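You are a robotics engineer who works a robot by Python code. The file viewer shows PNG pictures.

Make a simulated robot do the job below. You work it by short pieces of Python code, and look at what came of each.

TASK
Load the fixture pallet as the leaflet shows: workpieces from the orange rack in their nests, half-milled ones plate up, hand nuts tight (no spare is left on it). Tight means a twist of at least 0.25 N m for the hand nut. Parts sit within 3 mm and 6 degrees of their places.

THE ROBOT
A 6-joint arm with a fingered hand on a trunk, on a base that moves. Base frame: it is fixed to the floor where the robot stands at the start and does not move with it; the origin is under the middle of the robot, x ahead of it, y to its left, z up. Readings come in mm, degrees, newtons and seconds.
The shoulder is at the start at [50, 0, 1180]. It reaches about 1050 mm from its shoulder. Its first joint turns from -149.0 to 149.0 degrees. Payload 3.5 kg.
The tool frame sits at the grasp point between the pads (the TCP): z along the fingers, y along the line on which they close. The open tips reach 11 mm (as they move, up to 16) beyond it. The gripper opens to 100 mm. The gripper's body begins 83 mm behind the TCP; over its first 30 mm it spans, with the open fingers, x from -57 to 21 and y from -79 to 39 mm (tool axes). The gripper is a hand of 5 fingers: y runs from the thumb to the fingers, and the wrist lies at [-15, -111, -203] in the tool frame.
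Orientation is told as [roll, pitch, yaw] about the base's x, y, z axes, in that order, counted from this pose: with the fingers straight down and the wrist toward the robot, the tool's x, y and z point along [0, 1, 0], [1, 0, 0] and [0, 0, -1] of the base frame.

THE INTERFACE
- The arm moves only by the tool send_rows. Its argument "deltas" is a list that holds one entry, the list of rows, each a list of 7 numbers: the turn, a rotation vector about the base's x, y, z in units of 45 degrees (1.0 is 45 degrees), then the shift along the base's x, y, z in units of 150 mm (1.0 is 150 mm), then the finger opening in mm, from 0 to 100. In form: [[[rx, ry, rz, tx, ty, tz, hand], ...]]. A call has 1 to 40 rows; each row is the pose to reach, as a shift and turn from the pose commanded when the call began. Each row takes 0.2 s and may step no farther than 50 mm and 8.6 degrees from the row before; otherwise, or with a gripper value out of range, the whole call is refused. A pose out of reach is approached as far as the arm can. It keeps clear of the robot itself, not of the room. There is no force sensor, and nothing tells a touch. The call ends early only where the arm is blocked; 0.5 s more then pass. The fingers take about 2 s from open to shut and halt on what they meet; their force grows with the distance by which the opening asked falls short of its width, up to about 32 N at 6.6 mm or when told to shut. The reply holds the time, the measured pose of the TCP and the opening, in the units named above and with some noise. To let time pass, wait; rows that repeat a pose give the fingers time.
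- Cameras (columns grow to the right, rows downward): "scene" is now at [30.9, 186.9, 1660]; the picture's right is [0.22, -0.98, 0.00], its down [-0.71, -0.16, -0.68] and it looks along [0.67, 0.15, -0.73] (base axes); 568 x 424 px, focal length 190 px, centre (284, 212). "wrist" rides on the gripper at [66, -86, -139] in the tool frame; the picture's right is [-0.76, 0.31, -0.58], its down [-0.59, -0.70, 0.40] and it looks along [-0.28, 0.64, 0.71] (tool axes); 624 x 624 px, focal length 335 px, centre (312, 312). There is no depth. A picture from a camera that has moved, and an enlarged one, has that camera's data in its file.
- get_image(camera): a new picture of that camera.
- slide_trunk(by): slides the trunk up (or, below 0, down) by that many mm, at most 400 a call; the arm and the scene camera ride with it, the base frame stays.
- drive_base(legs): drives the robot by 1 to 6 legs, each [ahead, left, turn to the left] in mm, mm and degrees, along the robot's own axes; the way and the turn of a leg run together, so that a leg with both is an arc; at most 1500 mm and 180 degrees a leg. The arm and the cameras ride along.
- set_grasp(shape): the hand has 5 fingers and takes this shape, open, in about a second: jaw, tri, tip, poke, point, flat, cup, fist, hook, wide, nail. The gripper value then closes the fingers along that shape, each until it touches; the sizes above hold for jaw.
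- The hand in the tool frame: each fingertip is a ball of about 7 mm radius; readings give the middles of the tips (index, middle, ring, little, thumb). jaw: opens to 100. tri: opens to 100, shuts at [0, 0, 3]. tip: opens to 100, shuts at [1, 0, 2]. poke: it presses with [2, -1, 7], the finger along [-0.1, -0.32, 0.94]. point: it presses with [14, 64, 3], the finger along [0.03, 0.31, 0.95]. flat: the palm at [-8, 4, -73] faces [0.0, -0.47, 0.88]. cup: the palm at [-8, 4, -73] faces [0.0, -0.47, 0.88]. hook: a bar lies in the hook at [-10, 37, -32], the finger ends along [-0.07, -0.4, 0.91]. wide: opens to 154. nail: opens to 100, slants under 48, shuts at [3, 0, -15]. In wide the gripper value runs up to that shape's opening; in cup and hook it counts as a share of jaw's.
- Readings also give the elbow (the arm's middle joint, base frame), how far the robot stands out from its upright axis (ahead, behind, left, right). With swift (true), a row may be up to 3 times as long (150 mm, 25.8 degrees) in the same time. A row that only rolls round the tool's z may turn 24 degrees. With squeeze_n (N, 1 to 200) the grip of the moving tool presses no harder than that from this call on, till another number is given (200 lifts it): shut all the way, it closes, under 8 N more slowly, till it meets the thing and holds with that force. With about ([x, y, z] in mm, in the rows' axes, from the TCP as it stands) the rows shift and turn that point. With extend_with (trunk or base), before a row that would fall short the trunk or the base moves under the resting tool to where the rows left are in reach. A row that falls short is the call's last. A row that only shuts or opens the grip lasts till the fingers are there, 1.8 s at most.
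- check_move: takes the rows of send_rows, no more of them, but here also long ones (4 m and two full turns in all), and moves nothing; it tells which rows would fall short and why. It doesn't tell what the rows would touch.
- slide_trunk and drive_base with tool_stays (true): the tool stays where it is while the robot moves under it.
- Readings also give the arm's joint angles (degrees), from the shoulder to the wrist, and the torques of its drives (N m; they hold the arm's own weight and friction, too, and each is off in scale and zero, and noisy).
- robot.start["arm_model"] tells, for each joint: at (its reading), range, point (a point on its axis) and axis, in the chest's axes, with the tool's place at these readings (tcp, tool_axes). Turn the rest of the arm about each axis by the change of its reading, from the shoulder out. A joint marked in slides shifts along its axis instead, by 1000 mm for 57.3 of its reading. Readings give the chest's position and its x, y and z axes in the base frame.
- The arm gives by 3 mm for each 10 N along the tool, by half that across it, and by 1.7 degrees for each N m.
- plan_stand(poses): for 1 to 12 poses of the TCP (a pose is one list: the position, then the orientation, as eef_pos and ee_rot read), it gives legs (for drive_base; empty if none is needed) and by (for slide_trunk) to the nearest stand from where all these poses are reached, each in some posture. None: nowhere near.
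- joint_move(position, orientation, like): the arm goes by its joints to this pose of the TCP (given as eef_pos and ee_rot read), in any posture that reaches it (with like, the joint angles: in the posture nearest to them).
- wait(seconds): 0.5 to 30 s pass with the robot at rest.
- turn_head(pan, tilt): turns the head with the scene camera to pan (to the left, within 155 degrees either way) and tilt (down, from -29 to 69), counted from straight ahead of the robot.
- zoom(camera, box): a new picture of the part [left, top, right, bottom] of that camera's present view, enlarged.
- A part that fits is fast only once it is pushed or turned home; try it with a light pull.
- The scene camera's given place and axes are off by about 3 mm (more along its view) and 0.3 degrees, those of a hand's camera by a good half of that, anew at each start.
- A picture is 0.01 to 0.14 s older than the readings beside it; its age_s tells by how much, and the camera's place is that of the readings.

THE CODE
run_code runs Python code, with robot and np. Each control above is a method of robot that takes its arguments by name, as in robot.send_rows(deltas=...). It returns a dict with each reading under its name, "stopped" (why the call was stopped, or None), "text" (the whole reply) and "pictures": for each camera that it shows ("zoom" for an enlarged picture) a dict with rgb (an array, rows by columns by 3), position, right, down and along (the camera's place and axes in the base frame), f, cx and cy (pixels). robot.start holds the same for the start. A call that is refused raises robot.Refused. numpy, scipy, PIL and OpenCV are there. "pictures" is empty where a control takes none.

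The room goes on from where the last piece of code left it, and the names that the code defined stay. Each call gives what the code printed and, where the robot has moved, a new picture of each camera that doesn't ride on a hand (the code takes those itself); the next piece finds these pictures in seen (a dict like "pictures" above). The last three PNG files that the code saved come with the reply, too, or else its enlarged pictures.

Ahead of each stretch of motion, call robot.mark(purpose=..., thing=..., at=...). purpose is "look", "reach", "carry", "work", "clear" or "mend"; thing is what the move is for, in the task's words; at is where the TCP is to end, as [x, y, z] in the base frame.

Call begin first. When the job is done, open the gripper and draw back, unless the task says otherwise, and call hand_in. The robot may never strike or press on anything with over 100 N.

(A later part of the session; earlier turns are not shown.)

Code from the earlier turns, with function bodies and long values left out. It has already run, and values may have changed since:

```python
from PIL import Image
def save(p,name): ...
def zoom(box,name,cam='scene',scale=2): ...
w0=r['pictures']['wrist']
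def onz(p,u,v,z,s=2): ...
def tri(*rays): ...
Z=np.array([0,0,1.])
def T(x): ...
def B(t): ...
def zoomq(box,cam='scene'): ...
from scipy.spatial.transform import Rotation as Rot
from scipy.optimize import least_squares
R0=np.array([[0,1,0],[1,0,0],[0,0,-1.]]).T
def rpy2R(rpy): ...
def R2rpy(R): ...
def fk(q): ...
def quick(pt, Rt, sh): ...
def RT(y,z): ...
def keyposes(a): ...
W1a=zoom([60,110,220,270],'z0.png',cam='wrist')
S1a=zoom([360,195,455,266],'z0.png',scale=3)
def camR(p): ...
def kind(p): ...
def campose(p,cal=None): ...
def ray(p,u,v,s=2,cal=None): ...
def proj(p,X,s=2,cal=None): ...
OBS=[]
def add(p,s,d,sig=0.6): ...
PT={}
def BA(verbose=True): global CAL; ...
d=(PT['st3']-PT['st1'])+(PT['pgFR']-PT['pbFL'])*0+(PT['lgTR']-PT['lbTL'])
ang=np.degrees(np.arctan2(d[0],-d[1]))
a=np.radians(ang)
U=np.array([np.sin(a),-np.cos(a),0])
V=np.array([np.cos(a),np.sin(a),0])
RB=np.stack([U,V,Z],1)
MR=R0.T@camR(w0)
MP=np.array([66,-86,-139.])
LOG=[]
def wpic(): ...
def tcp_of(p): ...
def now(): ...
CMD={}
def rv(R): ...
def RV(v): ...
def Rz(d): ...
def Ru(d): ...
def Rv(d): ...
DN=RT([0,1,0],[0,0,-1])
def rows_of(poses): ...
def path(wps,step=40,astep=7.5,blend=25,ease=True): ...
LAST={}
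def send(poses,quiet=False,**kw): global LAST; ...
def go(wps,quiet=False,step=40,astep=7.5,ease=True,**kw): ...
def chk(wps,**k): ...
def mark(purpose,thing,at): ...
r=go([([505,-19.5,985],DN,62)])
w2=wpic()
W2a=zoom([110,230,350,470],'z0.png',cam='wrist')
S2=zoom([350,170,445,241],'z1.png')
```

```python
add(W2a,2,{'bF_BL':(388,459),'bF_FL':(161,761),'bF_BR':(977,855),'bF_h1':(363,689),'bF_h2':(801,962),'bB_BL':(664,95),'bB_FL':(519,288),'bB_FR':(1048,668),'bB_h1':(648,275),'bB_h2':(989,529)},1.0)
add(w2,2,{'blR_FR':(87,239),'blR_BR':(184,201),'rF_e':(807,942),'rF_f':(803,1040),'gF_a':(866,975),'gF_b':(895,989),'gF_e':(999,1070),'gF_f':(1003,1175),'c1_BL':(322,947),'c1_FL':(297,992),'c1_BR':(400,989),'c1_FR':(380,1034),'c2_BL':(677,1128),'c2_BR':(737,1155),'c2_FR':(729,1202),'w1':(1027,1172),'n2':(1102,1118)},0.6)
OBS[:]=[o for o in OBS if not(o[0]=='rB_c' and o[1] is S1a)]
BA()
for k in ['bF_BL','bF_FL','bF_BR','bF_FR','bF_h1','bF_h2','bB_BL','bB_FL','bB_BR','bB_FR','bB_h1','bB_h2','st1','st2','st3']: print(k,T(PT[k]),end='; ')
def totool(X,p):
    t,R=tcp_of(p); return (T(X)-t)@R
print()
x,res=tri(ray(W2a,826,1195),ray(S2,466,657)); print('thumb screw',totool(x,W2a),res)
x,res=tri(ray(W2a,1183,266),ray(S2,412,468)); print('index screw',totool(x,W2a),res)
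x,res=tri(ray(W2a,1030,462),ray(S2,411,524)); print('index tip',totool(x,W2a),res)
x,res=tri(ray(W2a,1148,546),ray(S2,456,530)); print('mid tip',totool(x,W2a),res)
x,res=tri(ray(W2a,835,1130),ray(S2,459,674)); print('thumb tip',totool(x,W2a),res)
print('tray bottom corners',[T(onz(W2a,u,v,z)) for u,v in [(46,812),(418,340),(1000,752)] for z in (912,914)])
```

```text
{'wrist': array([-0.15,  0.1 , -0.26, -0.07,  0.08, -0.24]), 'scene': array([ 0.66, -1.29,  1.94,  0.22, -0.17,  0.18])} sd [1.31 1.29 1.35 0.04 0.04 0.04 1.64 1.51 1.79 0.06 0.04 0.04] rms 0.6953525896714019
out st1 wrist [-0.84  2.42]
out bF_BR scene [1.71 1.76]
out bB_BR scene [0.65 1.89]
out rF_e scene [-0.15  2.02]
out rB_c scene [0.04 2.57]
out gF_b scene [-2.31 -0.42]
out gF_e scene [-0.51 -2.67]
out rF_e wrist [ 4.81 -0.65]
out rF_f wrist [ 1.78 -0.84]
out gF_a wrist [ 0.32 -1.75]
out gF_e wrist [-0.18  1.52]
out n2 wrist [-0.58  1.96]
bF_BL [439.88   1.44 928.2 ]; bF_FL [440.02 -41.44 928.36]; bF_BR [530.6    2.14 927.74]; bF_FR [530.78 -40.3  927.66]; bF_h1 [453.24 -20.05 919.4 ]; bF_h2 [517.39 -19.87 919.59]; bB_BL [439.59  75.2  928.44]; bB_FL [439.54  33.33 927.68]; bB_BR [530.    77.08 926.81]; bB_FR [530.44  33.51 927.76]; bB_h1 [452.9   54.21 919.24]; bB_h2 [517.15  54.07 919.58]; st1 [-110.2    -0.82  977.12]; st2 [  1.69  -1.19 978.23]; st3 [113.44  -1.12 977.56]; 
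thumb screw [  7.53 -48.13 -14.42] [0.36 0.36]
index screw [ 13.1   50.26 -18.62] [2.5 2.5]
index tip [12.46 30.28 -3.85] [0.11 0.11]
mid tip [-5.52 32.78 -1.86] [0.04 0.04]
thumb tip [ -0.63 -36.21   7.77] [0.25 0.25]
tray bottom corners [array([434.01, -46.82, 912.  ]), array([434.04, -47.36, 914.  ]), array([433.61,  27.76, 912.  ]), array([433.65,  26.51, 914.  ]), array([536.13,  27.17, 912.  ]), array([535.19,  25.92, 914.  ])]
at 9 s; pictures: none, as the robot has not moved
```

```python
import cv2
from scipy.ndimage import map_coordinates, gaussian_filter
def projT(p,Xt,s=1): return proj(p,B(np.asarray(Xt,float)),s)
def seg(a,b,n=None,trim=0.06):
    a=np.array(a,float); b=np.array(b,float); L=np.linalg.norm(b-a); n=n or max(3,int(L/2.5))
    t=np.linspace(trim,1-trim,n)[:,None]; return np.hstack([a+(b-a)*t,np.tile((b-a)/L,(n,1))])
def poly(pts,z,closed=True,trim=0.06,n=None):
    pts=[(*q,z) for q in pts]; pr=list(zip(pts,pts[1:]+pts[:1]))
    return np.vstack([seg(a,b,trim=trim,n=n) for a,b in (pr if closed else pr[:-1])])
def circ(c,r,n=24,a0=0,a1=360):
    t=np.radians(np.linspace(a0,a1,n,endpoint=False)); return np.stack([c[0]+r*np.cos(t),c[1]+r*np.sin(t),c[2]+0*t,-np.sin(t),np.cos(t),0*t],1)
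def rect(a,b): return [(-a/2,-b/2),(a/2,-b/2),(a/2,b/2),(-a/2,b/2)]
def edgefind(p,X,Tn,rng,thr=4):
    if '_g' not in p: p['_g']=gaussian_filter(p['rgb'].astype(float),(0.8,0.8,0))
    im=p['_g']; uv=projT(p,X); t=projT(p,X+Tn*0.2)-uv; t/=np.linalg.norm(t,axis=1,keepdims=True)+1e-9; n=np.stack([-t[:,1],t[:,0]],1)
    ds=np.arange(-rng-1,rng+1.01,0.25); prof=0
    for k in (-2,-1,0,1,2):
        q=uv[:,None]+n[:,None]*ds[None,:,None]+t[:,None]*k*0.8-0.5
        prof=prof+np.stack([map_coordinates(im[...,c],[q[...,1],q[...,0]],order=1,mode='nearest') for c in range(3)],-1)/5
    g=np.linalg.norm(prof[:,8:]-prof[:,:-8],axis=-1)/2; dd=ds[4:-4]
    i=(g*np.exp(-0.5*(dd/(rng*0.9))**2)).argmax(1)
    gi=g[np.arange(len(i)),i]; off=np.zeros(len(i))
    for j in range(len(i)):
        lo,hi=max(0,i[j]-6),min(len(dd),i[j]+7); w=np.clip(g[j,lo:hi]-0.6*gi[j],0,None); off[j]=(w@dd[lo:hi])/(w.sum()+1e-9)
    H,W=im.shape[:2]
    ok=(gi>thr)&(i>0)&(i<len(dd)-1)&(uv[:,0]>2)&(uv[:,0]<W-2)&(uv[:,1]>2)&(uv[:,1]<H-2)
    return uv+n*off[:,None],n,ok
def fit(pics,model,p0,R0_,free=(0,1,2,3,4,5),rngs=(12,7,4,3,2),extra=None,prior=(5,5,5,5,5,5),thr=4,mask=None,verbose=True):
    """pose in table frame; model array or function of extra"""
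    if isinstance(pics,dict): pics=[pics]
    mf=model if callable(model) else (lambda e:model); ex=np.array(extra if extra is not None else [],float); free=list(free)
    x=np.concatenate([np.zeros(len(free)),ex]); p0=np.array(p0,float)
    def pose(x):
        d=np.zeros(6); d[free]=x[:len(free)]; return p0+d[:3],RV(np.radians(d[3:]))@R0_
    for rng in rngs:
        pp,R=pose(x); m=mf(x[len(free):]); data=[]
        for p in pics:
            e,n,ok=edgefind(p,m[:,:3]@R.T+pp,m[:,3:]@R.T,rng,thr)
            if mask is not None: ok&=mask(p,e)
            data.append((e,n,ok))
        def fun(x):
            pp,R=pose(x); X=mf(x[len(free):])[:,:3]@R.T+pp
            return np.concatenate([((projT(p,X)-e)*n).sum(1)[ok] for p,(e,n,ok) in zip(pics,data)]+[x[:len(free)]/np.array(prior)[free]*0.5,(x[len(free):]-ex)/4])
        s=least_squares(fun,x,loss='cauchy',f_scale=max(0.5,rng/5)); x=s.x
    r=s.fun[:-len(x)]; pp,R=pose(x)
    if verbose: print('fit',pp,'rot',np.degrees(rv(R@R0_.T)),'extra',x[len(free):],'inl %d/%d'%((np.abs(r)<1).sum(),len(m)*len(pics)),'med %.2f'%np.median(np.abs(r)))
    return pp,R,x[len(free):]
def overlay(p,items,name,s=2,crop=None):
    im=np.array(Image.fromarray(p['rgb']).resize((int(p['rgb'].shape[1]*s),int(p['rgb'].shape[0]*s)),Image.LANCZOS))
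    cols=[(255,255,0),(0,255,255),(255,0,255),(255,128,0),(0,255,0)]
    for i,(m,pp,R) in enumerate(items):
        for q in projT(p,m[:,:3]@R.T+pp,s):
            if np.all(np.abs(q)<5000): cv2.circle(im,(int(round((q[0]-.5)*16)),int(round((q[1]-.5)*16))),20,cols[i%5],-1,cv2.LINE_AA,4)
    if crop: im=im[crop[1]:crop[3],crop[0]:crop[2]]
    Image.fromarray(im).save(name)
I3=np.eye(3)
def blue_m(e):
    return np.vstack([poly(rect(e[0],e[1]),0,n=25),poly(rect(e[2],e[3]),0,n=25,trim=0.1),circ((-32,0,-e[4]),e[5]),circ((32,0,-e[4]),e[5])])
e0=[90.6,42.4,102.7,54,8.5,3.6]
pF,RF,eb=fit([W2a,W1a],blue_m,[485.3,-20,928],I3,extra=e0,rngs=(6,4,3,2))
pB,RBk,eb2=fit([W2a,W1a],blue_m,[485,54.2,928],I3,extra=e0,rngs=(6,4,3,2))
def balls(tips,p):
    t,R=tcp_of(p); o=T(campose(p)[0]); out=[]
    for c in tips:
        c=t+R@np.array(c); d=c-o; d/=np.linalg.norm(d); e1=np.cross(d,[0,0,1]); e1/=np.linalg.norm(e1); e2=np.cross(d,e1)
        th=np.linspace(0,2*np.pi,30)[:,None]; out.append(c+7*(np.cos(th)*e1+np.sin(th)*e2))
    return np.vstack(out)
tp=LAST['fingertips']
overlay(W2a,[(blue_m(eb),pF,RF),(blue_m(eb2),pB,RBk),(balls([tp[0],tp[1],tp[4]],W2a),0,I3)],'z0.png')
```

```text
fit [485.39 -19.78 928.18] rot [-0.02 -0.17  0.09] extra [ 91.38  43.19 104.56  56.34   8.99   4.11] inl 475/496 med 0.12
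fit [485.1   54.37 928.01] rot [ 0.03 -0.09  0.06] extra [ 91.31  43.02 104.47  56.12   8.97   4.01] inl 452/496 med 0.22
at 9 s; pictures: z0.png
```

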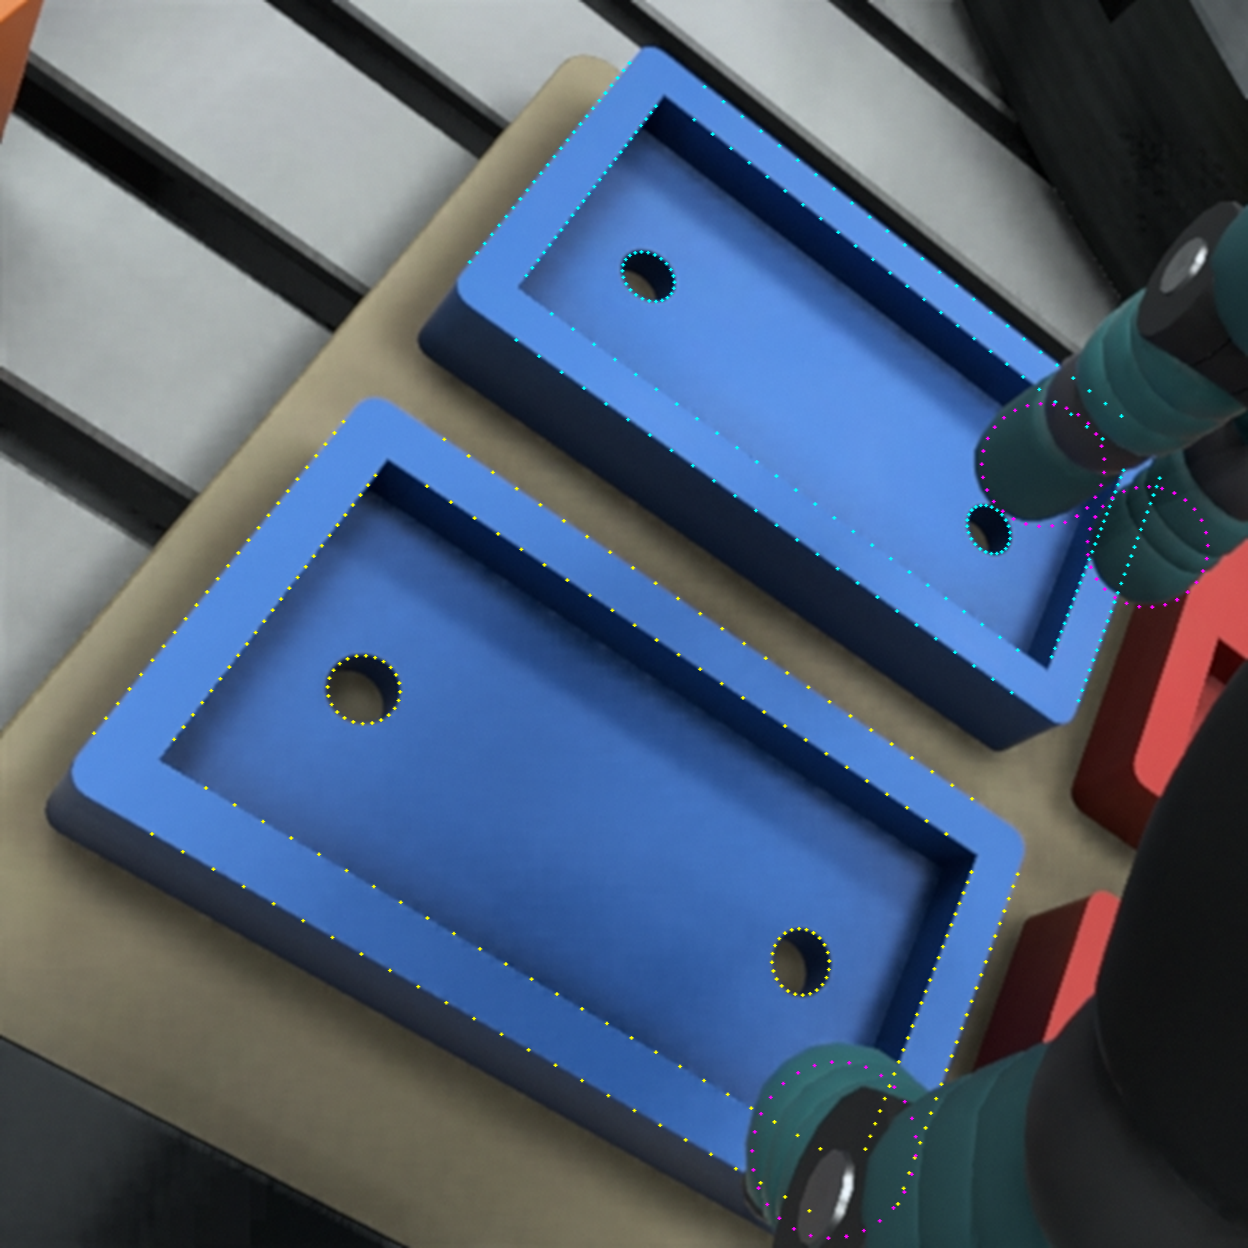

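```python
BIAS={'p':np.zeros(3),'R':np.eye(3)}
def rebias():
    p,R=now(); BIAS['p']=p-CMD['p']; BIAS['R']=R@CMD['R'].T
def mv(wps,free=False,**kw):
    w2_=[]
    for w in wps:
        w2_.append((None if w[0] is None else np.array(w[0],float)-BIAS['p'],None if w[1] is None else BIAS['R'].T@w[1])+tuple(w[2:]))
    r=go(w2_,quiet=True,**kw); _,p,R=LOG[-1]
    print('at',p,'miss',p-CMD['p']-BIAS['p'],'rot miss',np.degrees(rv(R@(BIAS['R']@CMD['R']).T)),'gap',r['finger_gap'],'q',r['joint angles'],'t',r['clock'])
    if free: rebias()
    return r
def grip(g,**kw):
    r=send([(CMD['p'],CMD['R'],g)],quiet=True,**kw); _,p,R=LOG[-1]
    print('grip gap',r['finger_gap'],'tips',r['fingertips'],'at',p,'t',r['clock']); return r
rebias()
mv([([507,-21.4,950],DN,62,25),([507,-21.4,926],DN,62,12)])
Wg=zoomq([110,230,400,520],'wrist'); pp,R,_=fit(Wg,blue_m(eb),pF,RF)
overlay(Wg,[(blue_m(eb),pp,R)],'z0.png',s=1.5)
```

```text
at [507.32 -20.98 928.17] miss [0.32 0.42 2.17] rot miss [-0.17  0.06  0.36] gap 61.6 q [18.0, 85.1, 0.0, 5.7, 14.4, -50.4, -24.2] t 10.1
fit [484.63 -18.66 929.79] rot [-0.18  0.11  0.09] extra [] inl 194/248 med 0.15
at 10 s; pictures: scene, z0.png
```

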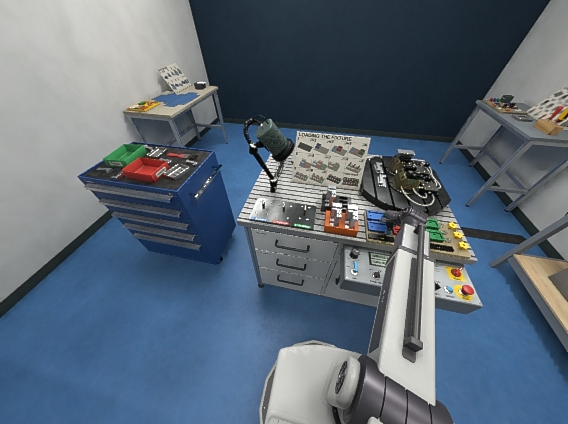

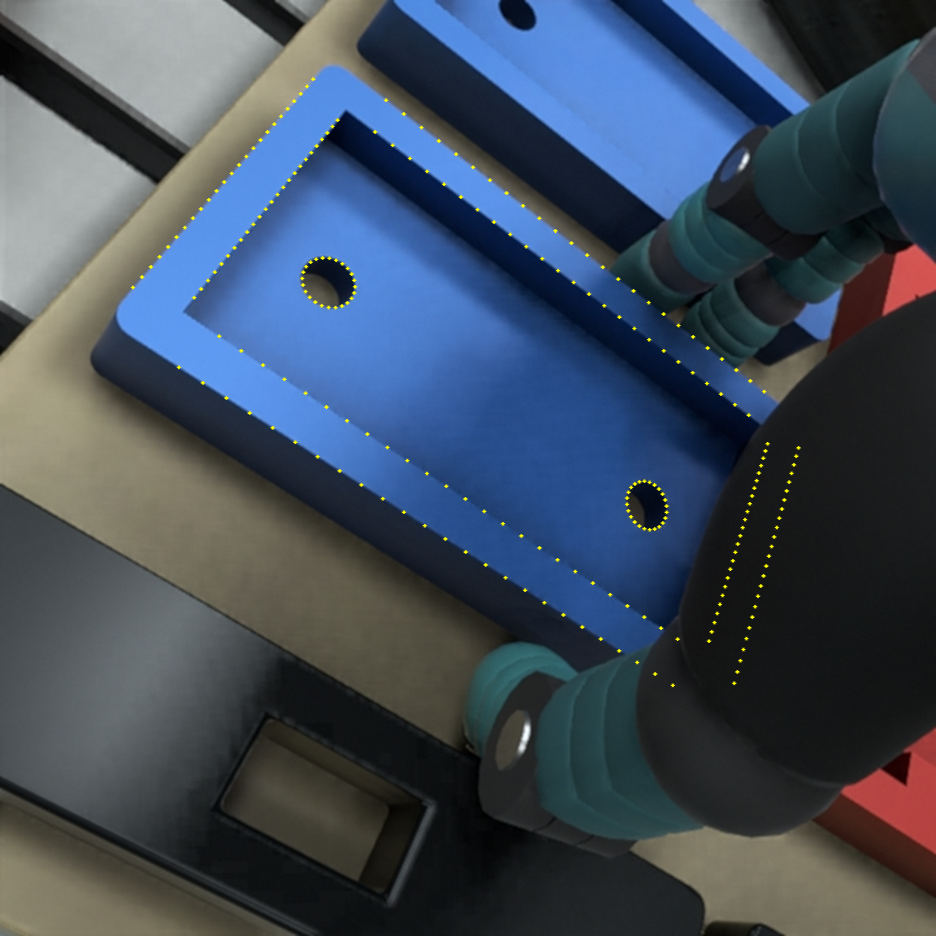

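```python
print(LAST['text'])
for i in range(3):
    Wg2=zoomq([110,230,400,520],'wrist'); print(tcp_of(Wg2)[0],np.degrees(rv(tcp_of(Wg2)[1]@DN.T)),Wg2['age_s'])
    pp,R,_=fit(Wg2,blue_m(eb),pF,RF)
print(tcp_of(Wg)[0],T(np.array(LAST['eef_pos'])),CMD['p'])
Image.fromarray(np.zeros((8,8,3),np.uint8)).save('z0.png')
```

```text
clock: 10.1
eef_pos: [910.0, -575.7, 928.8]
ee_rot: [0.2, -0.1, 22.0]
finger_gap: 61.6
shape: tri
fingertips: [[7.5, 38.1, 4.3], [-9.0, 37.1, 4.1], [-23.1, -17.4, -40.3], [-33.1, -15.7, -47.8], [0.6, -38.4, 2.8]]
joint angles: [18.0, 85.1, 0.0, 5.7, 14.4, -50.4, -24.2]
joint torques: [-0.32, 15.12, 1.93, -1.59, 0.2, 0.41, 0.13]
elbow: [713.4, -639.0, 1141.4]
joints allow a turn about the tool's z of: [150.0, -120.0]
trunk travel left (down, up): [-675.0, 35.0]
robot x, y, heading: [189.4, -687.2, 21.6]
stands out: [775.0, 310.0, 310.0, 310.0]
chest position: [191.2, -684.7, 1180.0]
chest axes: [[0.9303, 0.3668, 0.0007], [-0.3668, 0.9303, -0.0003], [-0.0007, 0.0, 1.0]]
head pan, tilt: [12.5, 46.9]
[507.32 -20.98 928.17] [-0.17  0.06  0.36] 0.015
fit [484.63 -18.66 929.79] rot [-0.18  0.12  0.09] extra [] inl 194/248 med 0.16
[507.32 -20.98 928.17] [-0.17  0.06  0.36] 0.015
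fit [484.63 -18.66 929.79] rot [-0.18  0.12  0.09] extra [] inl 194/248 med 0.15
[507.32 -20.98 928.17] [-0.17  0.06  0.36] 0.015
fit [484.63 -18.66 929.79] rot [-0.18  0.12  0.09] extra [] inl 194/248 med 0.15
[507.32 -20.98 928.17] [508.03 -21.34 928.8 ] [508.23 -22.41 927.13]
at 10 s; pictures: z0.png
```

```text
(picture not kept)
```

```python
grip(44,squeeze_n=15)
Wg=zoomq([110,230,400,520],'wrist'); pp,R,_=fit(Wg,blue_m(eb),pp,R)
def inhand(p,pp,R):
    t,Rt=tcp_of(p); return Rt.T@(pp-t),Rt.T@R
def held(p,H):
    t,Rt=tcp_of(p); return t+Rt@H[0],Rt@H[1]
H=inhand(Wg,pp,R); print(H[0],np.degrees(rv(DN@H[1])))
mark('carry','blue nest',[-88,43,930])
mv([([507,-21,940],DN,None,12),([500,-21,985],DN,None,30)])
Wg=zoomq([110,230,400,520],'wrist'); pp,R,_=fit(Wg,blue_m(eb),*held(Wg,H),rngs=(20,12,7,4,2))
H=inhand(Wg,pp,R); print(H[0],np.degrees(rv(DN@H[1])),LAST['fingertips'])
overlay(Wg,[(blue_m(eb),pp,R)],'z0.png',s=1.2)
```

```text
grip gap 53.7 tips [[9.1, 32.7, 4.3], [-8.8, 32.2, 3.7], [-24.1, -17.5, -43.2], [-32.5, -16.3, -50.9], [0.3, -34.2, 3.4]] at [506.99 -21.05 927.74] t 11.2
fit [484.5  -19.87 929.75] rot [ 0.01 -0.04 -1.09] extra [] inl 189/248 med 0.16
[22.49  1.31 -1.99] [ 0.06 -0.17 -1.28]
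at [500.3  -19.34 986.79] miss [0.3  1.66 1.79] rot miss [-0.06 -0.07  0.27] gap 50.0 q [17.3, 91.0, 0.0, 5.4, 12.8, -55.9, -21.6] t 12.5
fit [477.52 -18.39 986.95] rot [ 0.59 -3.14 -0.13] extra [] inl 179/248 med 0.17
[22.77  1.06 -0.2 ] [ 0.66 -3.3  -1.41] [[8.3, 32.0, 4.2], [-8.6, 31.8, 3.8], [-23.0, -20.7, -53.9], [-31.7, -17.5, -62.2], [0.3, -34.2, 3.4]]
at 12 s; pictures: scene, z0.png
```

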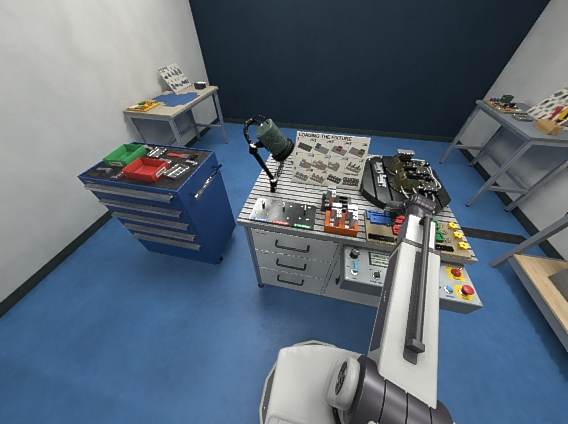

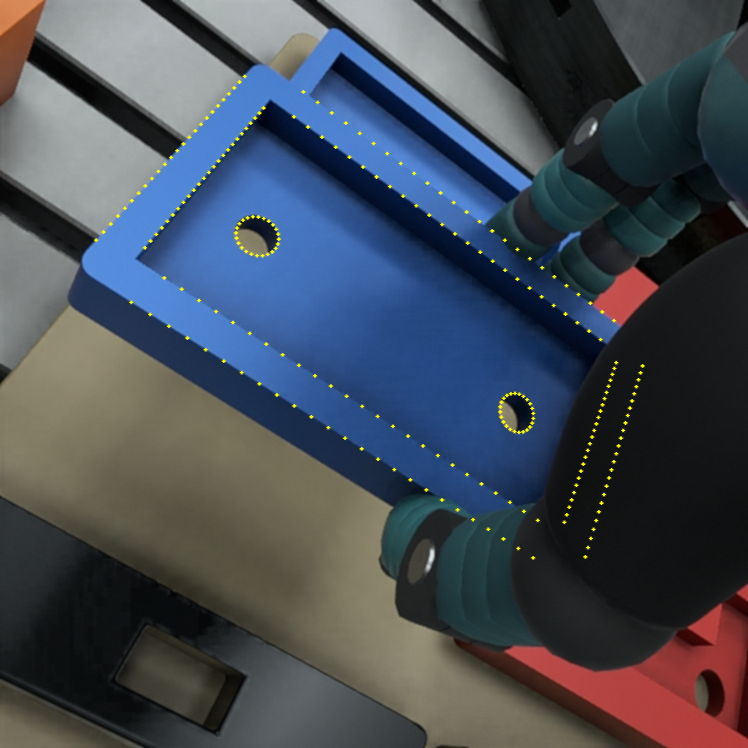

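```python
def cyl(c,r,z0,z1,n=8): return np.vstack([circ((c[0],c[1],z),r,12) for z in np.linspace(z0,z1,n)])
def boxm(c,a,b,z0,z1,n=5): return np.vstack([poly([(c[0]+x,c[1]+y) for x,y in rect(a,b)],z,n=5,trim=0) for z in np.linspace(z0,z1,n)])
t,R=tcp_of(W2a)
studs=np.vstack([cyl((0,0),4,955,978,4),boxm((0,0),10,22,915,955)])
overlay(S2,[(studs,t+np.array([-22.7,-44,-929]),I3),(studs,t+np.array([-22.7,44,-929]),I3)],'z0.png',s=4,crop=(600,700,1400,1500))
```

```text
at 12 s; pictures: z0.png
```

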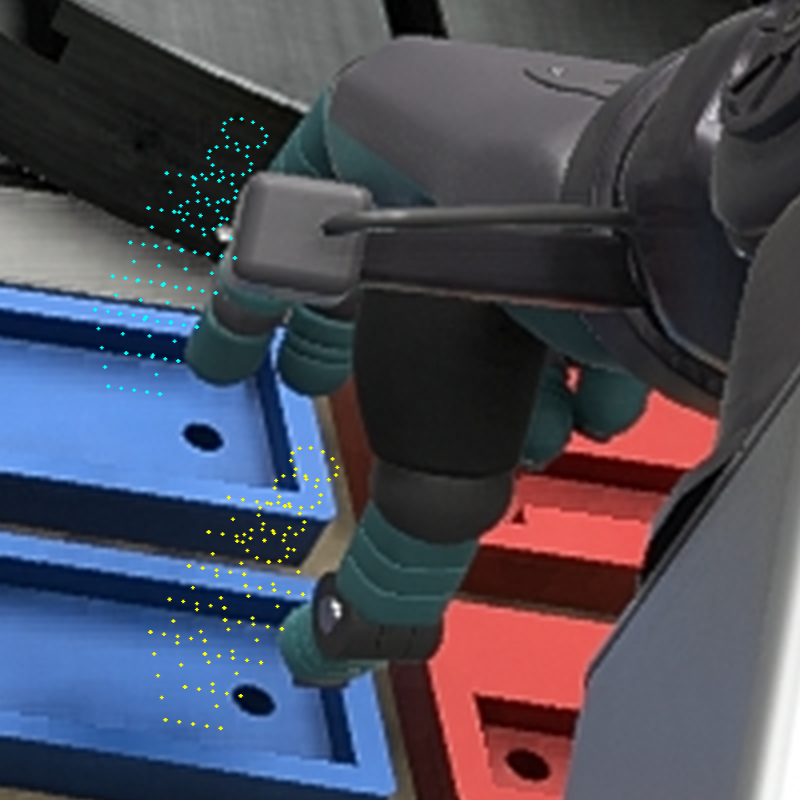

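```python
def tool_for(H,pp,R):
    Rt=R@H[1].T; return pp-Rt@H[0],Rt
tp_,tR=tool_for(H,np.array([-110.3,43,950.]),I3)
mv([([470,-18,1040],None,None),([420,-10,1052],None,None),([150,30,1052],tR,None),([tp_[0]+15,tp_[1],1015],tR,None),([tp_[0],tp_[1],995],tR,None,25),(tp_,tR,None,20)],step=45)
w3=wpic(); Image.fromarray(w3['rgb']).resize((1248,1248),Image.LANCZOS).save('z1.png')
Wg=zoomq([110,230,400,520],'wrist'); pp,R,_=fit(Wg,blue_m(eb),*held(Wg,H),rngs=(20,12,7,4,2))
H=inhand(Wg,pp,R); print(H[0],np.degrees(rv(DN@H[1])),LAST['fingertips'])
```

```text
at [-85.8   42.79 949.77] miss [1.76 0.3  1.27] rot miss [0.17 0.19 0.34] gap 41.6 q [-33.2, 87.8, 0.0, 14.4, -19.0, -55.5, 38.8] t 16.7
fit [-110.3    52.89  941.56] rot [ 0.12 -0.88 -1.82] extra [] inl 45/248 med 0.79
[23.64 10.91  9.59] [ 0.83 -4.18 -3.23] [[8.9, 29.5, 3.6], [-7.6, 28.7, 4.1], [-23.7, -16.5, -41.2], [-32.2, -16.5, -49.3], [0.5, -31.1, 2.1]]
at 17 s; pictures: scene, z1.png
```

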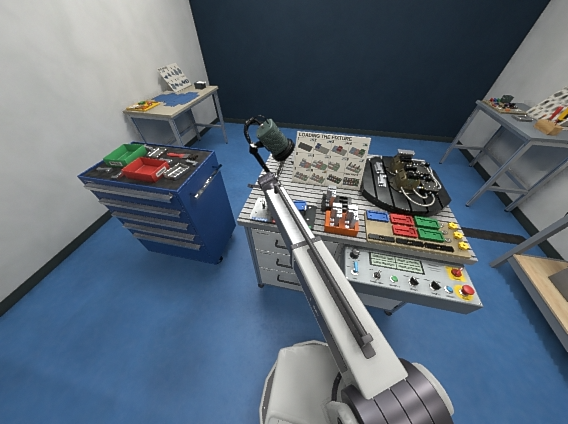

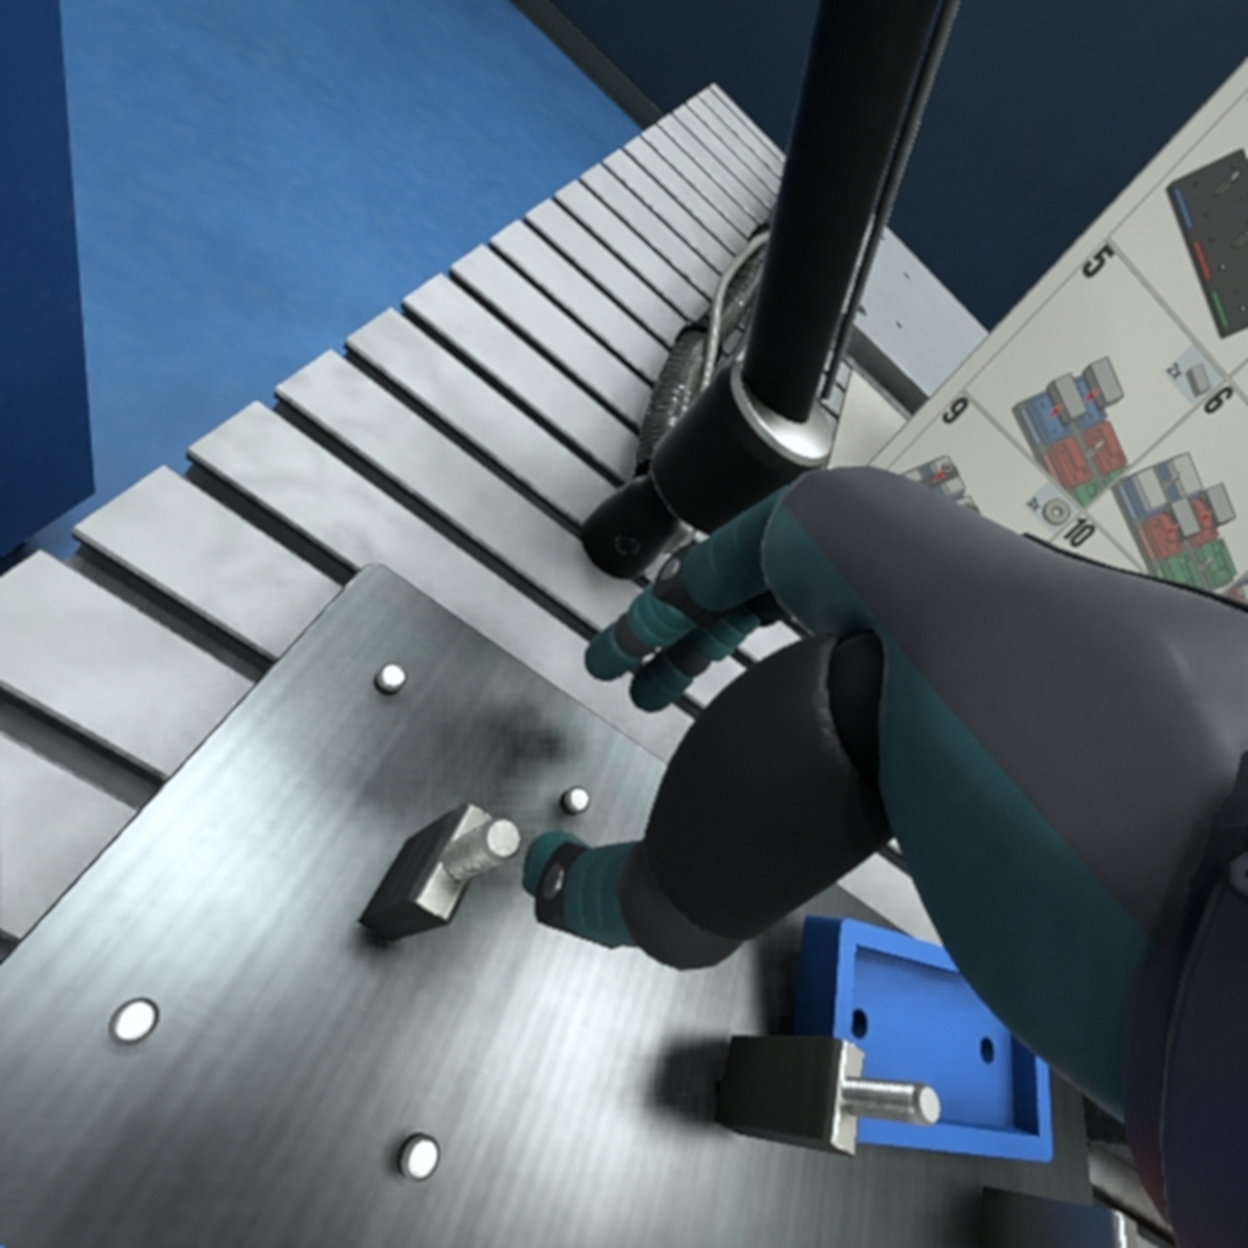

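```python
for r,p,R in LOG: print(r['clock'],p,r['finger_gap'],r['joint torques'])
W3a=zoom([30,260,350,620],'z0.png',cam='wrist')
W3b=zoom([340,400,600,624],'z1.png',cam='wrist',scale=1)
S3=zoom([255,175,350,246],'z2.png')
print(W3a['rgb'].shape,W3b['rgb'].shape)
```

```text
8.6 [503.77 -18.49 983.87] 62.2 [0.84, 17.16, 1.86, 0.36, 0.41, 0.38, 0.05]
10.1 [507.32 -20.98 928.17] 61.6 [-0.32, 15.12, 1.93, -1.59, 0.2, 0.41, 0.13]
11.2 [506.99 -21.05 927.74] 53.7 [-0.06, 15.83, 1.3, -1.48, 0.46, 0.61, 0.05]
12.5 [500.3  -19.34 986.79] 50.0 [0.18, 16.91, 2.06, 0.88, 0.52, 0.67, 0.08]
16.7 [-85.8   42.79 949.77] 41.6 [0.17, 21.35, 1.49, -1.28, -0.3, 0.32, 0.1]
(624, 624, 3) (624, 624, 3)
at 17 s; pictures: z0.png, z1.png, z2.png
```

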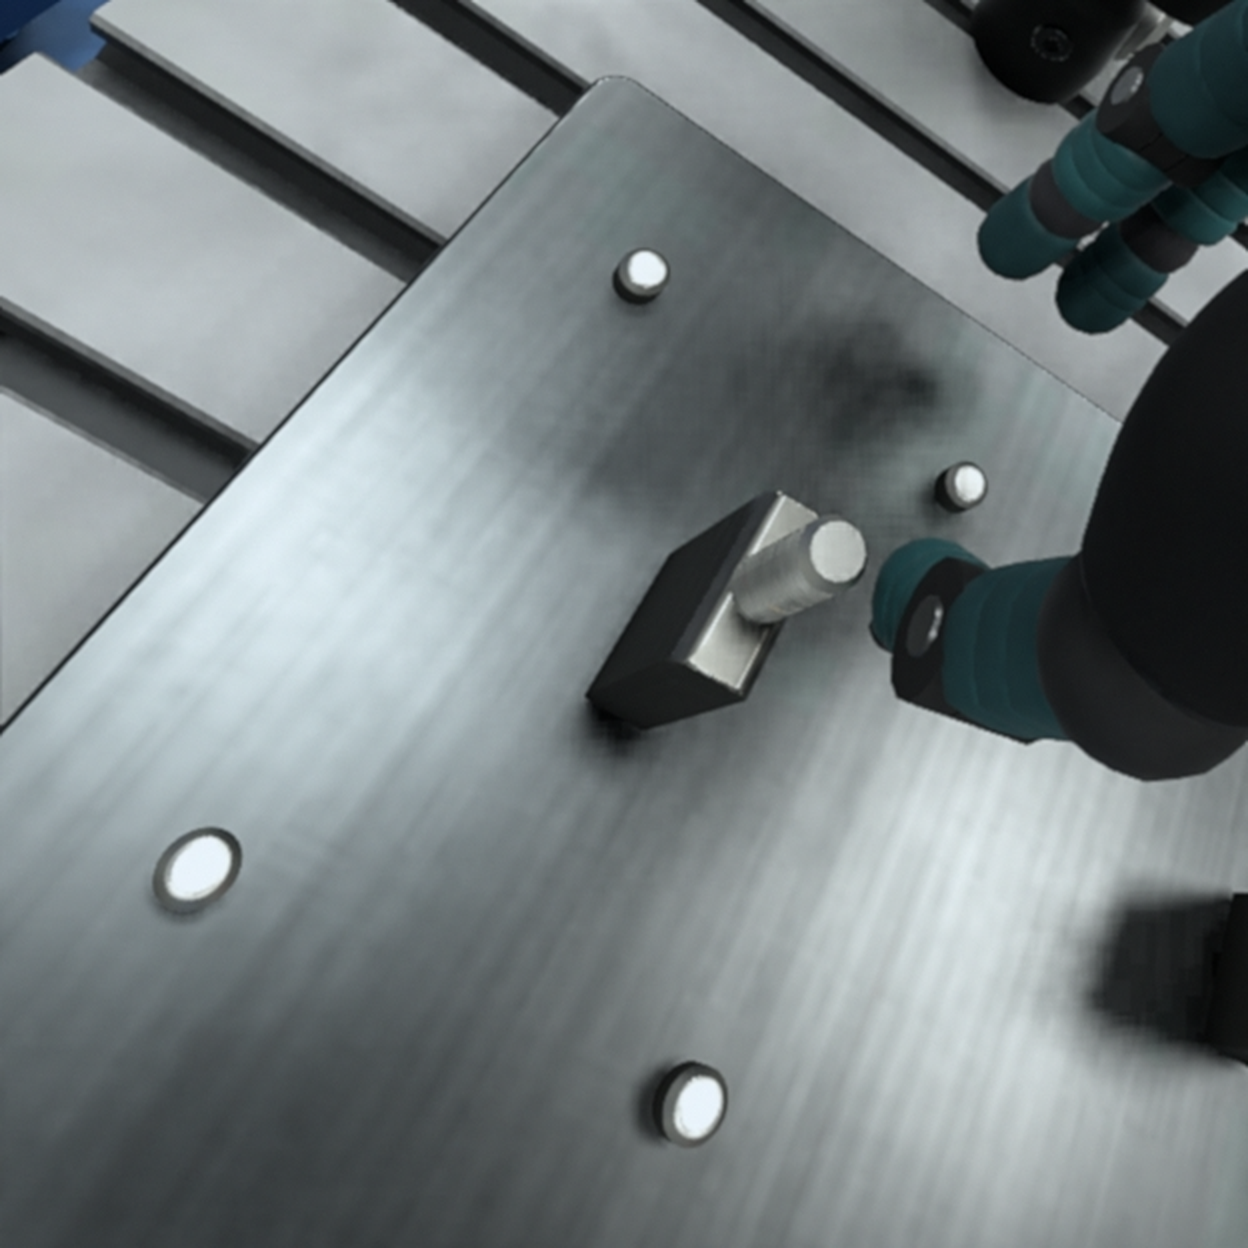

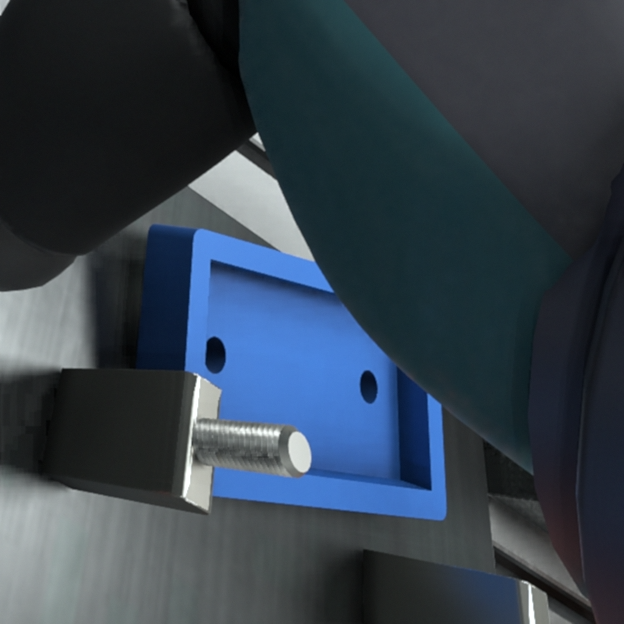

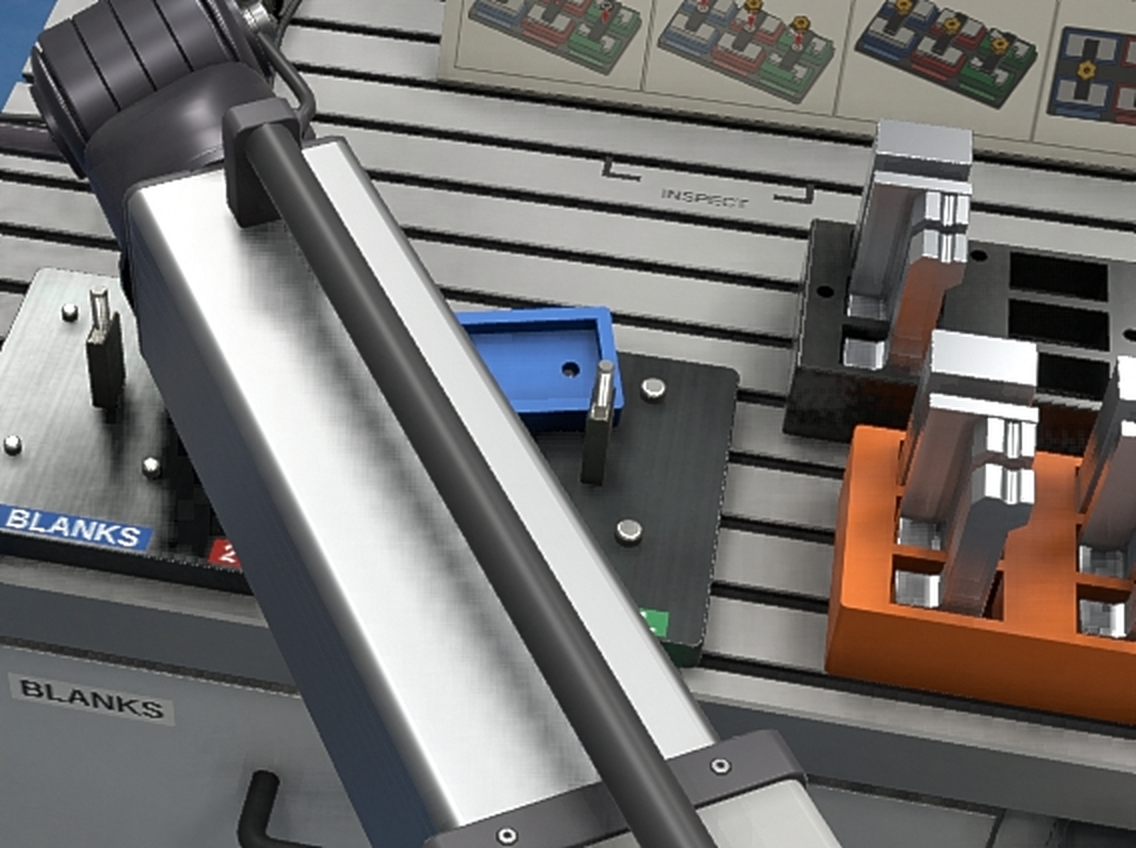

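```python
def fitN(pics,mf,p0,R0_,extra,rngs=(8,5,3,2),share=0.7,sig=4,thr=4,mask=None):
    """shared dimensions, one pose per picture (tied loosely together)"""
    ex=np.array(extra,float); n=len(pics); x=np.concatenate([np.zeros(6*n),ex]); p0=np.array(p0,float)
    def pose(x,i): return p0+x[6*i:6*i+3],RV(np.radians(x[6*i+3:6*i+6]))@R0_
    for rng in rngs:
        m=mf(x[6*n:]); data=[]
        for i,p in enumerate(pics):
            pp,R=pose(x,i); e,nn,ok=edgefind(p,m[:,:3]@R.T+pp,m[:,3:]@R.T,rng,thr)
            if mask is not None: ok&=mask(p,e)
            data.append((e,nn,ok))
        def fun(x):
            m=mf(x[6*n:])[:,:3]; out=[]
            for i,(p,(e,nn,ok)) in enumerate(zip(pics,data)):
                pp,R=pose(x,i); out.append(((projT(p,m@R.T+pp)-e)*nn).sum(1)[ok])
            P=x[:6*n].reshape(n,6); return np.concatenate(out+[((P-P.mean(0))/np.array([1,1,1,.2,.2,.2])*share).ravel(),(x[6*n:]-ex)/sig])
        s=least_squares(fun,x,loss='cauchy',f_scale=max(0.5,rng/5)); x=s.x
    print(p0+x[:6*n].reshape(n,6)[:,:3],x[:6*n].reshape(n,6)[:,3:],'extra',x[6*n:],'med',np.median(np.abs(s.fun)))
    return [pose(x,i) for i in range(n)],x[6*n:]
add(W3a,2,{'pbBL':(646,270),'pbBR':(966,483),'pbFL':(198,868),'pbFR':(698,1105),'st1':(837,550)},1.5)
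for k,uv in {'pbBL':(646,270),'pbBR':(966,483),'pbFL':(198,868),'pbFR':(698,1105)}.items(): print(k,T(onz(W3a,*uv,918.5)),T(PT[k]))
print('stud',T(onz(W3a,837,550,977.5)),T(onz(W3b,299,452,977.5,1)))
for z in (952,955,958): print('post',z,[T(onz(W3a,*uv,z))[:2] for uv in [(779,492),(690,662),(741,691)]],[T(onz(W3b,*uv,z,1))[:2] for uv in [(197,376),(183,499),(208,511)]])
print('postbase',[T(onz(W3a,*uv,914.5))[:2] for uv in [(587,695),(643,729),(672,552)]])
print('edge',[T(onz(W3a,*uv,914.5))[:2] for uv in [(560,118),(10,725),(700,125),(1100,408)]])
print('nest',[T(onz(W3b,*uv,934.5,1)) for uv in [(211,259),(431,490)]],[T(onz(W3b,*uv,925.5,1)) for uv in [(215,355),(368,386)]],T(onz(S3,570,369,925.5)))
```

```text
pbBL [-141.02   43.62  918.5 ] [-142.95   42.64  918.51]
pbBR [-77.07  43.65 918.5 ] [-78.65  44.22 918.14]
pbFL [-140.69  -45.03  918.5 ] [-142.44  -45.67  918.82]
pbFR [-76.12 -44.6  918.5 ] [-78.29 -44.65 918.54]
stud [-108.52   -0.25  977.5 ] [  4.24   0.02 977.5 ]
post 952 [array([-111.59,   11.69]), array([-110.94,  -10.32]), array([-104.07,  -10.24])] [array([ 3.93, 11.85]), array([  3.89, -10.26]), array([10.78, -9.85])]
post 955 [array([-112.21,   10.51]), array([-111.57,  -11.04]), array([-104.85,  -10.96])] [array([ 0.85, 10.66]), array([  0.82, -10.97]), array([  7.56, -10.57])]
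post 958 [array([-112.82,    9.32]), array([-112.2 ,  -11.75]), array([-105.62,  -11.68])] [array([-2.22,  9.47]), array([ -2.25, -11.69]), array([  4.35, -11.3 ])]
postbase [array([-113.29,  -11.36]), array([-104.22,  -11.62]), array([-113.5 ,   10.28])]
edge [array([-166.85,   59.75]), array([-165.9 ,  -41.15]), array([-148.68,   74.52]), array([-56.57,  74.49])]
nest [array([ 22.12,  47.11, 934.5 ]), array([110.13,  26.85, 934.5 ])] [array([ 36.44,  29.59, 925.5 ]), array([ 97.36,  47.  , 925.5 ])] [ 94.94  46.68 925.5 ]
at 17 s; pictures: none, as the robot has not moved
```

```python
def pal_parts(e):
    rt,rb,hp,rs,hs,hl,bk,dr,dg,pw,pl,ph=e; D={}
    for nm,v in (('B',44),('F',-44)):
        D['b'+nm]=np.vstack([circ((-144,v,hp),rt,16),circ((-80,v,hp),rt,16)])
        D['r'+nm]=np.vstack([circ((-32,v+dr,hp),rt,16),circ((32,v+dr,hp),rb,16)])
        D['g'+nm]=np.vstack([circ((92,v+dg,hp),rt,16),circ((132,v+dg,hp),rb,16)])
    for i,u in enumerate((-112,0,112)):
        D['s%d'%(i+1)]=circ((u,0,hs),rs,20)
        D['p%d'%(i+1)]=np.vstack([seg((u-pw,-pl,2),(u-pw,-pl,ph-2),10),seg((u+pw,-pl,2),(u+pw,-pl,ph-2),10),seg((u-pw,pl,2),(u-pw,pl,ph-2),10)])
    D['edge']=np.vstack([seg((-hl,-70,0),(-hl,68,0),25),seg((-160,bk,0),(160,bk,0),50)])
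    return D
def pal_m(e): return np.vstack(list(pal_parts(e).values()))
ep0=[2.8,4.3,4,3.2,63,169.5,74.5,-5.3,7,4.5,11,40]
W3c=zoomq([0,250,624,624],'wrist')
pp,Rp,_=fit(W3a,pal_m(ep0),[3.5,-0.4,914.5],I3,rngs=(10,6,4))
ps,ep=fitN([W3a,W3b,w3],pal_m,pp,Rp,ep0,rngs=(6,4,3,2),share=5)
overlay(W3a,[(pal_m(ep),*ps[0])],'z0.png',s=2)
nF=fit([W3b],blue_m(eb),[66.5,38.3,934.5],Rz(15.5),rngs=(15,10,6,4,2))
overlay(W3b,[(pal_m(ep),*ps[1]),(blue_m(eb),nF[0],nF[1])],'z1.png',s=1.5)
```

```text
fit [  3.36  -0.31 916.04] rot [ 0.02 -0.16  0.26] extra [] inl 100/417 med 0.55
[[  3.22  -0.43 915.79]
 [  3.27  -0.42 915.82]
 [  3.26  -0.41 915.8 ]] [[-0.18  0.25 -0.03]
 [-0.19  0.07 -0.03]
 [-0.18  0.16 -0.03]] extra [  2.87   4.69   4.19   3.    62.72 169.    74.5   -7.58   3.04   4.78  10.89  39.99] med 0.16998901424310375
fit [ 67.38  36.57 934.51] rot [10.12  3.17  0.27] extra [] inl 177/248 med 0.17
at 17 s; pictures: z0.png, z1.png
```

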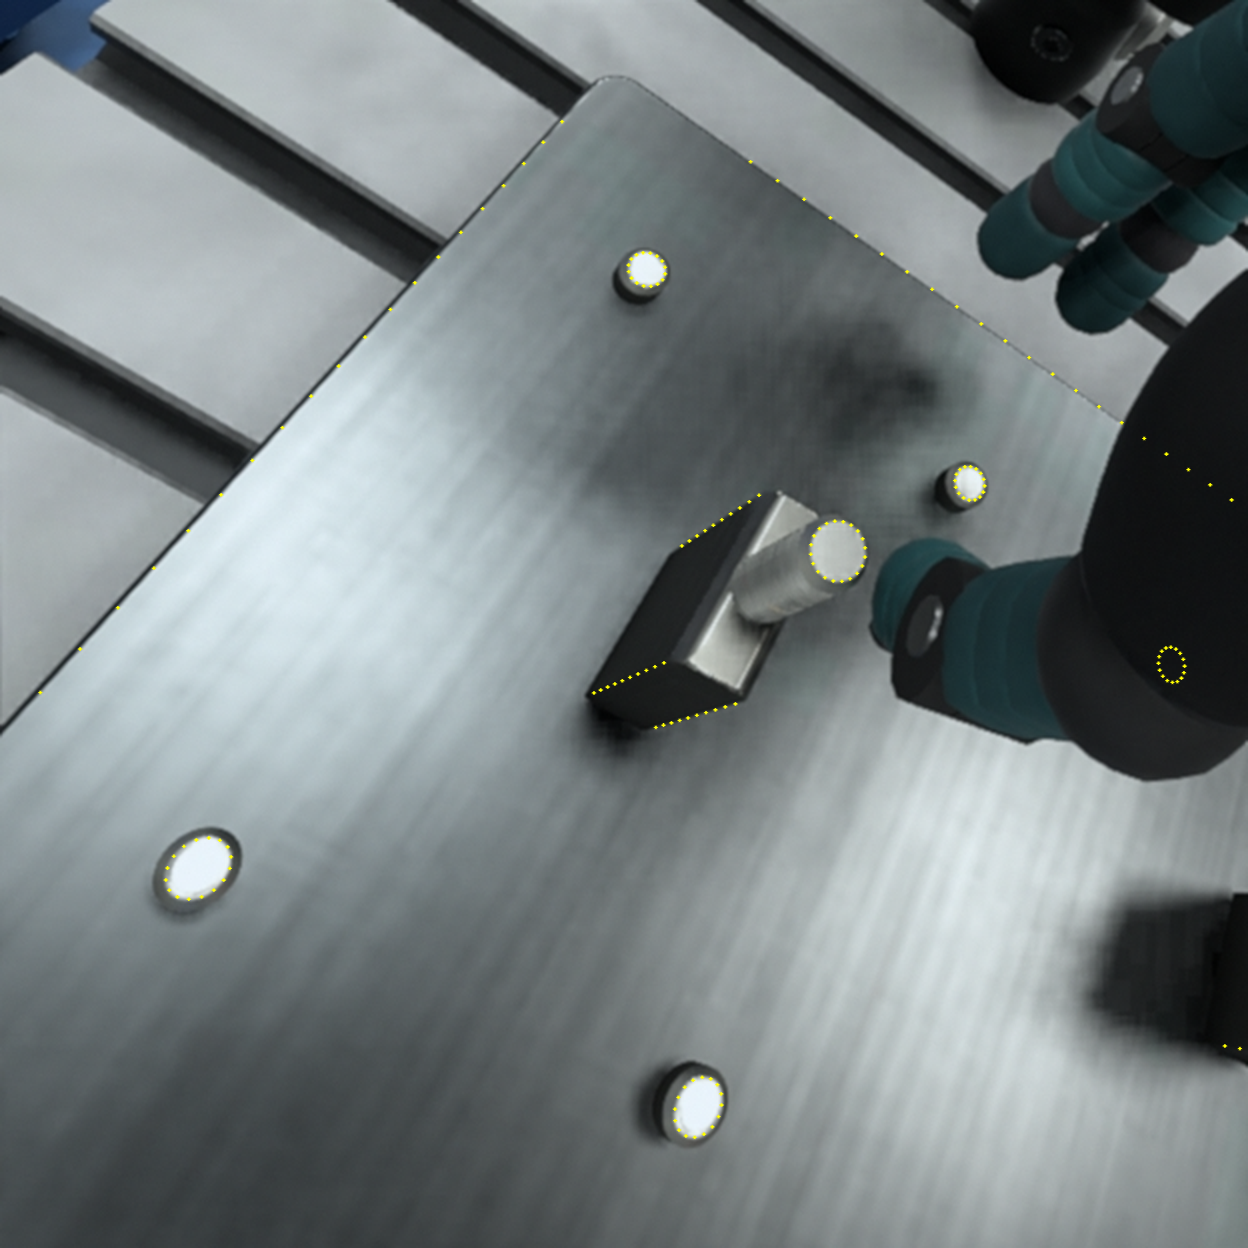

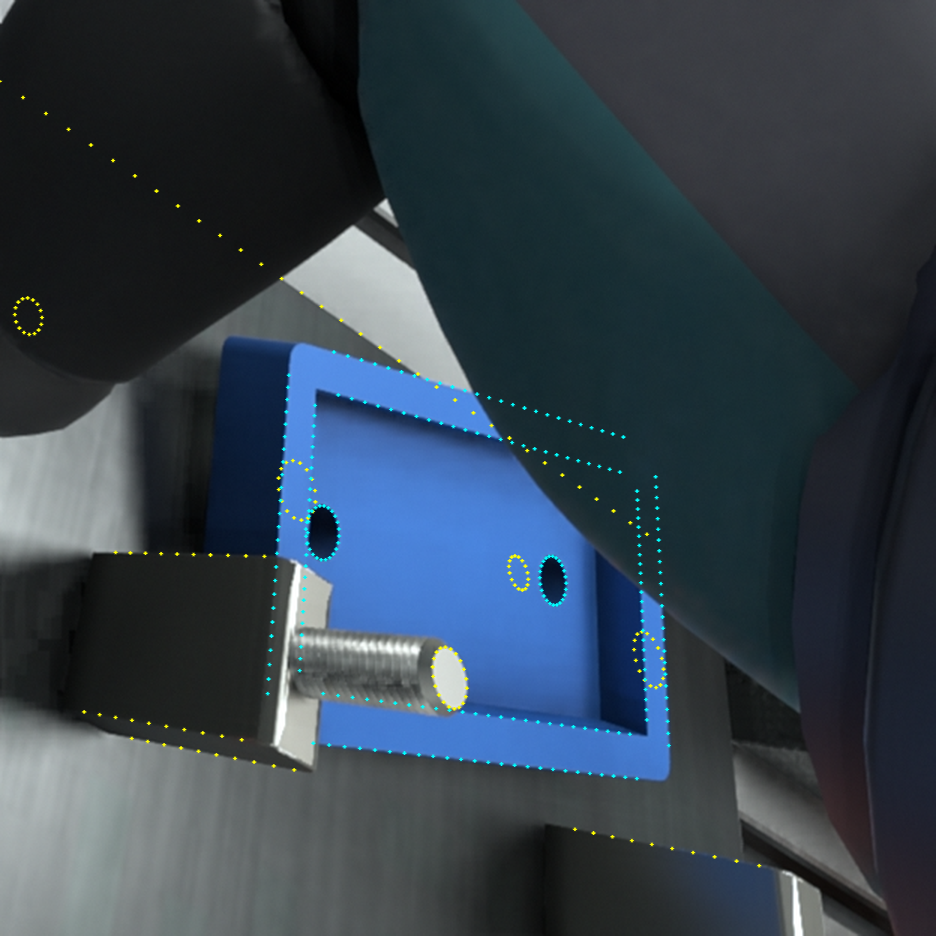

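```python
def tri_tool(a_,b_,ra=None,rb=None):
    x,res=tri(ray(w2,*a_),ray(S2,*b_)); d1=(x-campose(w2)[0])@campose(w2)[1][:,2]; d2=(x-campose(S2)[0])@campose(S2)[1][:,2]
    print(totool(x,w2),res,'r',None if ra is None else ra/2/w2['f']*d1,None if rb is None else rb/2/S2['f']*d2)
tri_tool((680,903),(521,597),70,35)
tri_tool((772,785),(522,535),122,47)
tri_tool((600,925),(503,635),55,32)
tri_tool((562,945),(489,659),40,30)
tri_tool((735,560),(445,440),42,22)
tri_tool((815,540),(490,405),65,32)
```

```text
[ -0.65 -43.99 -45.97] [0.06 0.06] r 11.747470106860888 12.761179091149492
[  2.56 -28.48 -64.26] [1.81 1.81] r 19.75709576077822 17.087203393922138
[  0.31 -47.1  -27.34] [1.33 1.33] r 10.12994102681916 11.830133754380924
[  1.7  -50.78 -17.7 ] [0.95 0.95] r 7.61152051628535 11.15323199511867
[ 21.36  15.29 -62.87] [2.24 2.24] r 8.292433111643335 8.319569724210263
[  4.71  34.64 -66.56] [1.43 1.43] r 14.2473421816472 12.21083925506209
at 17 s; pictures: none, as the robot has not moved
```

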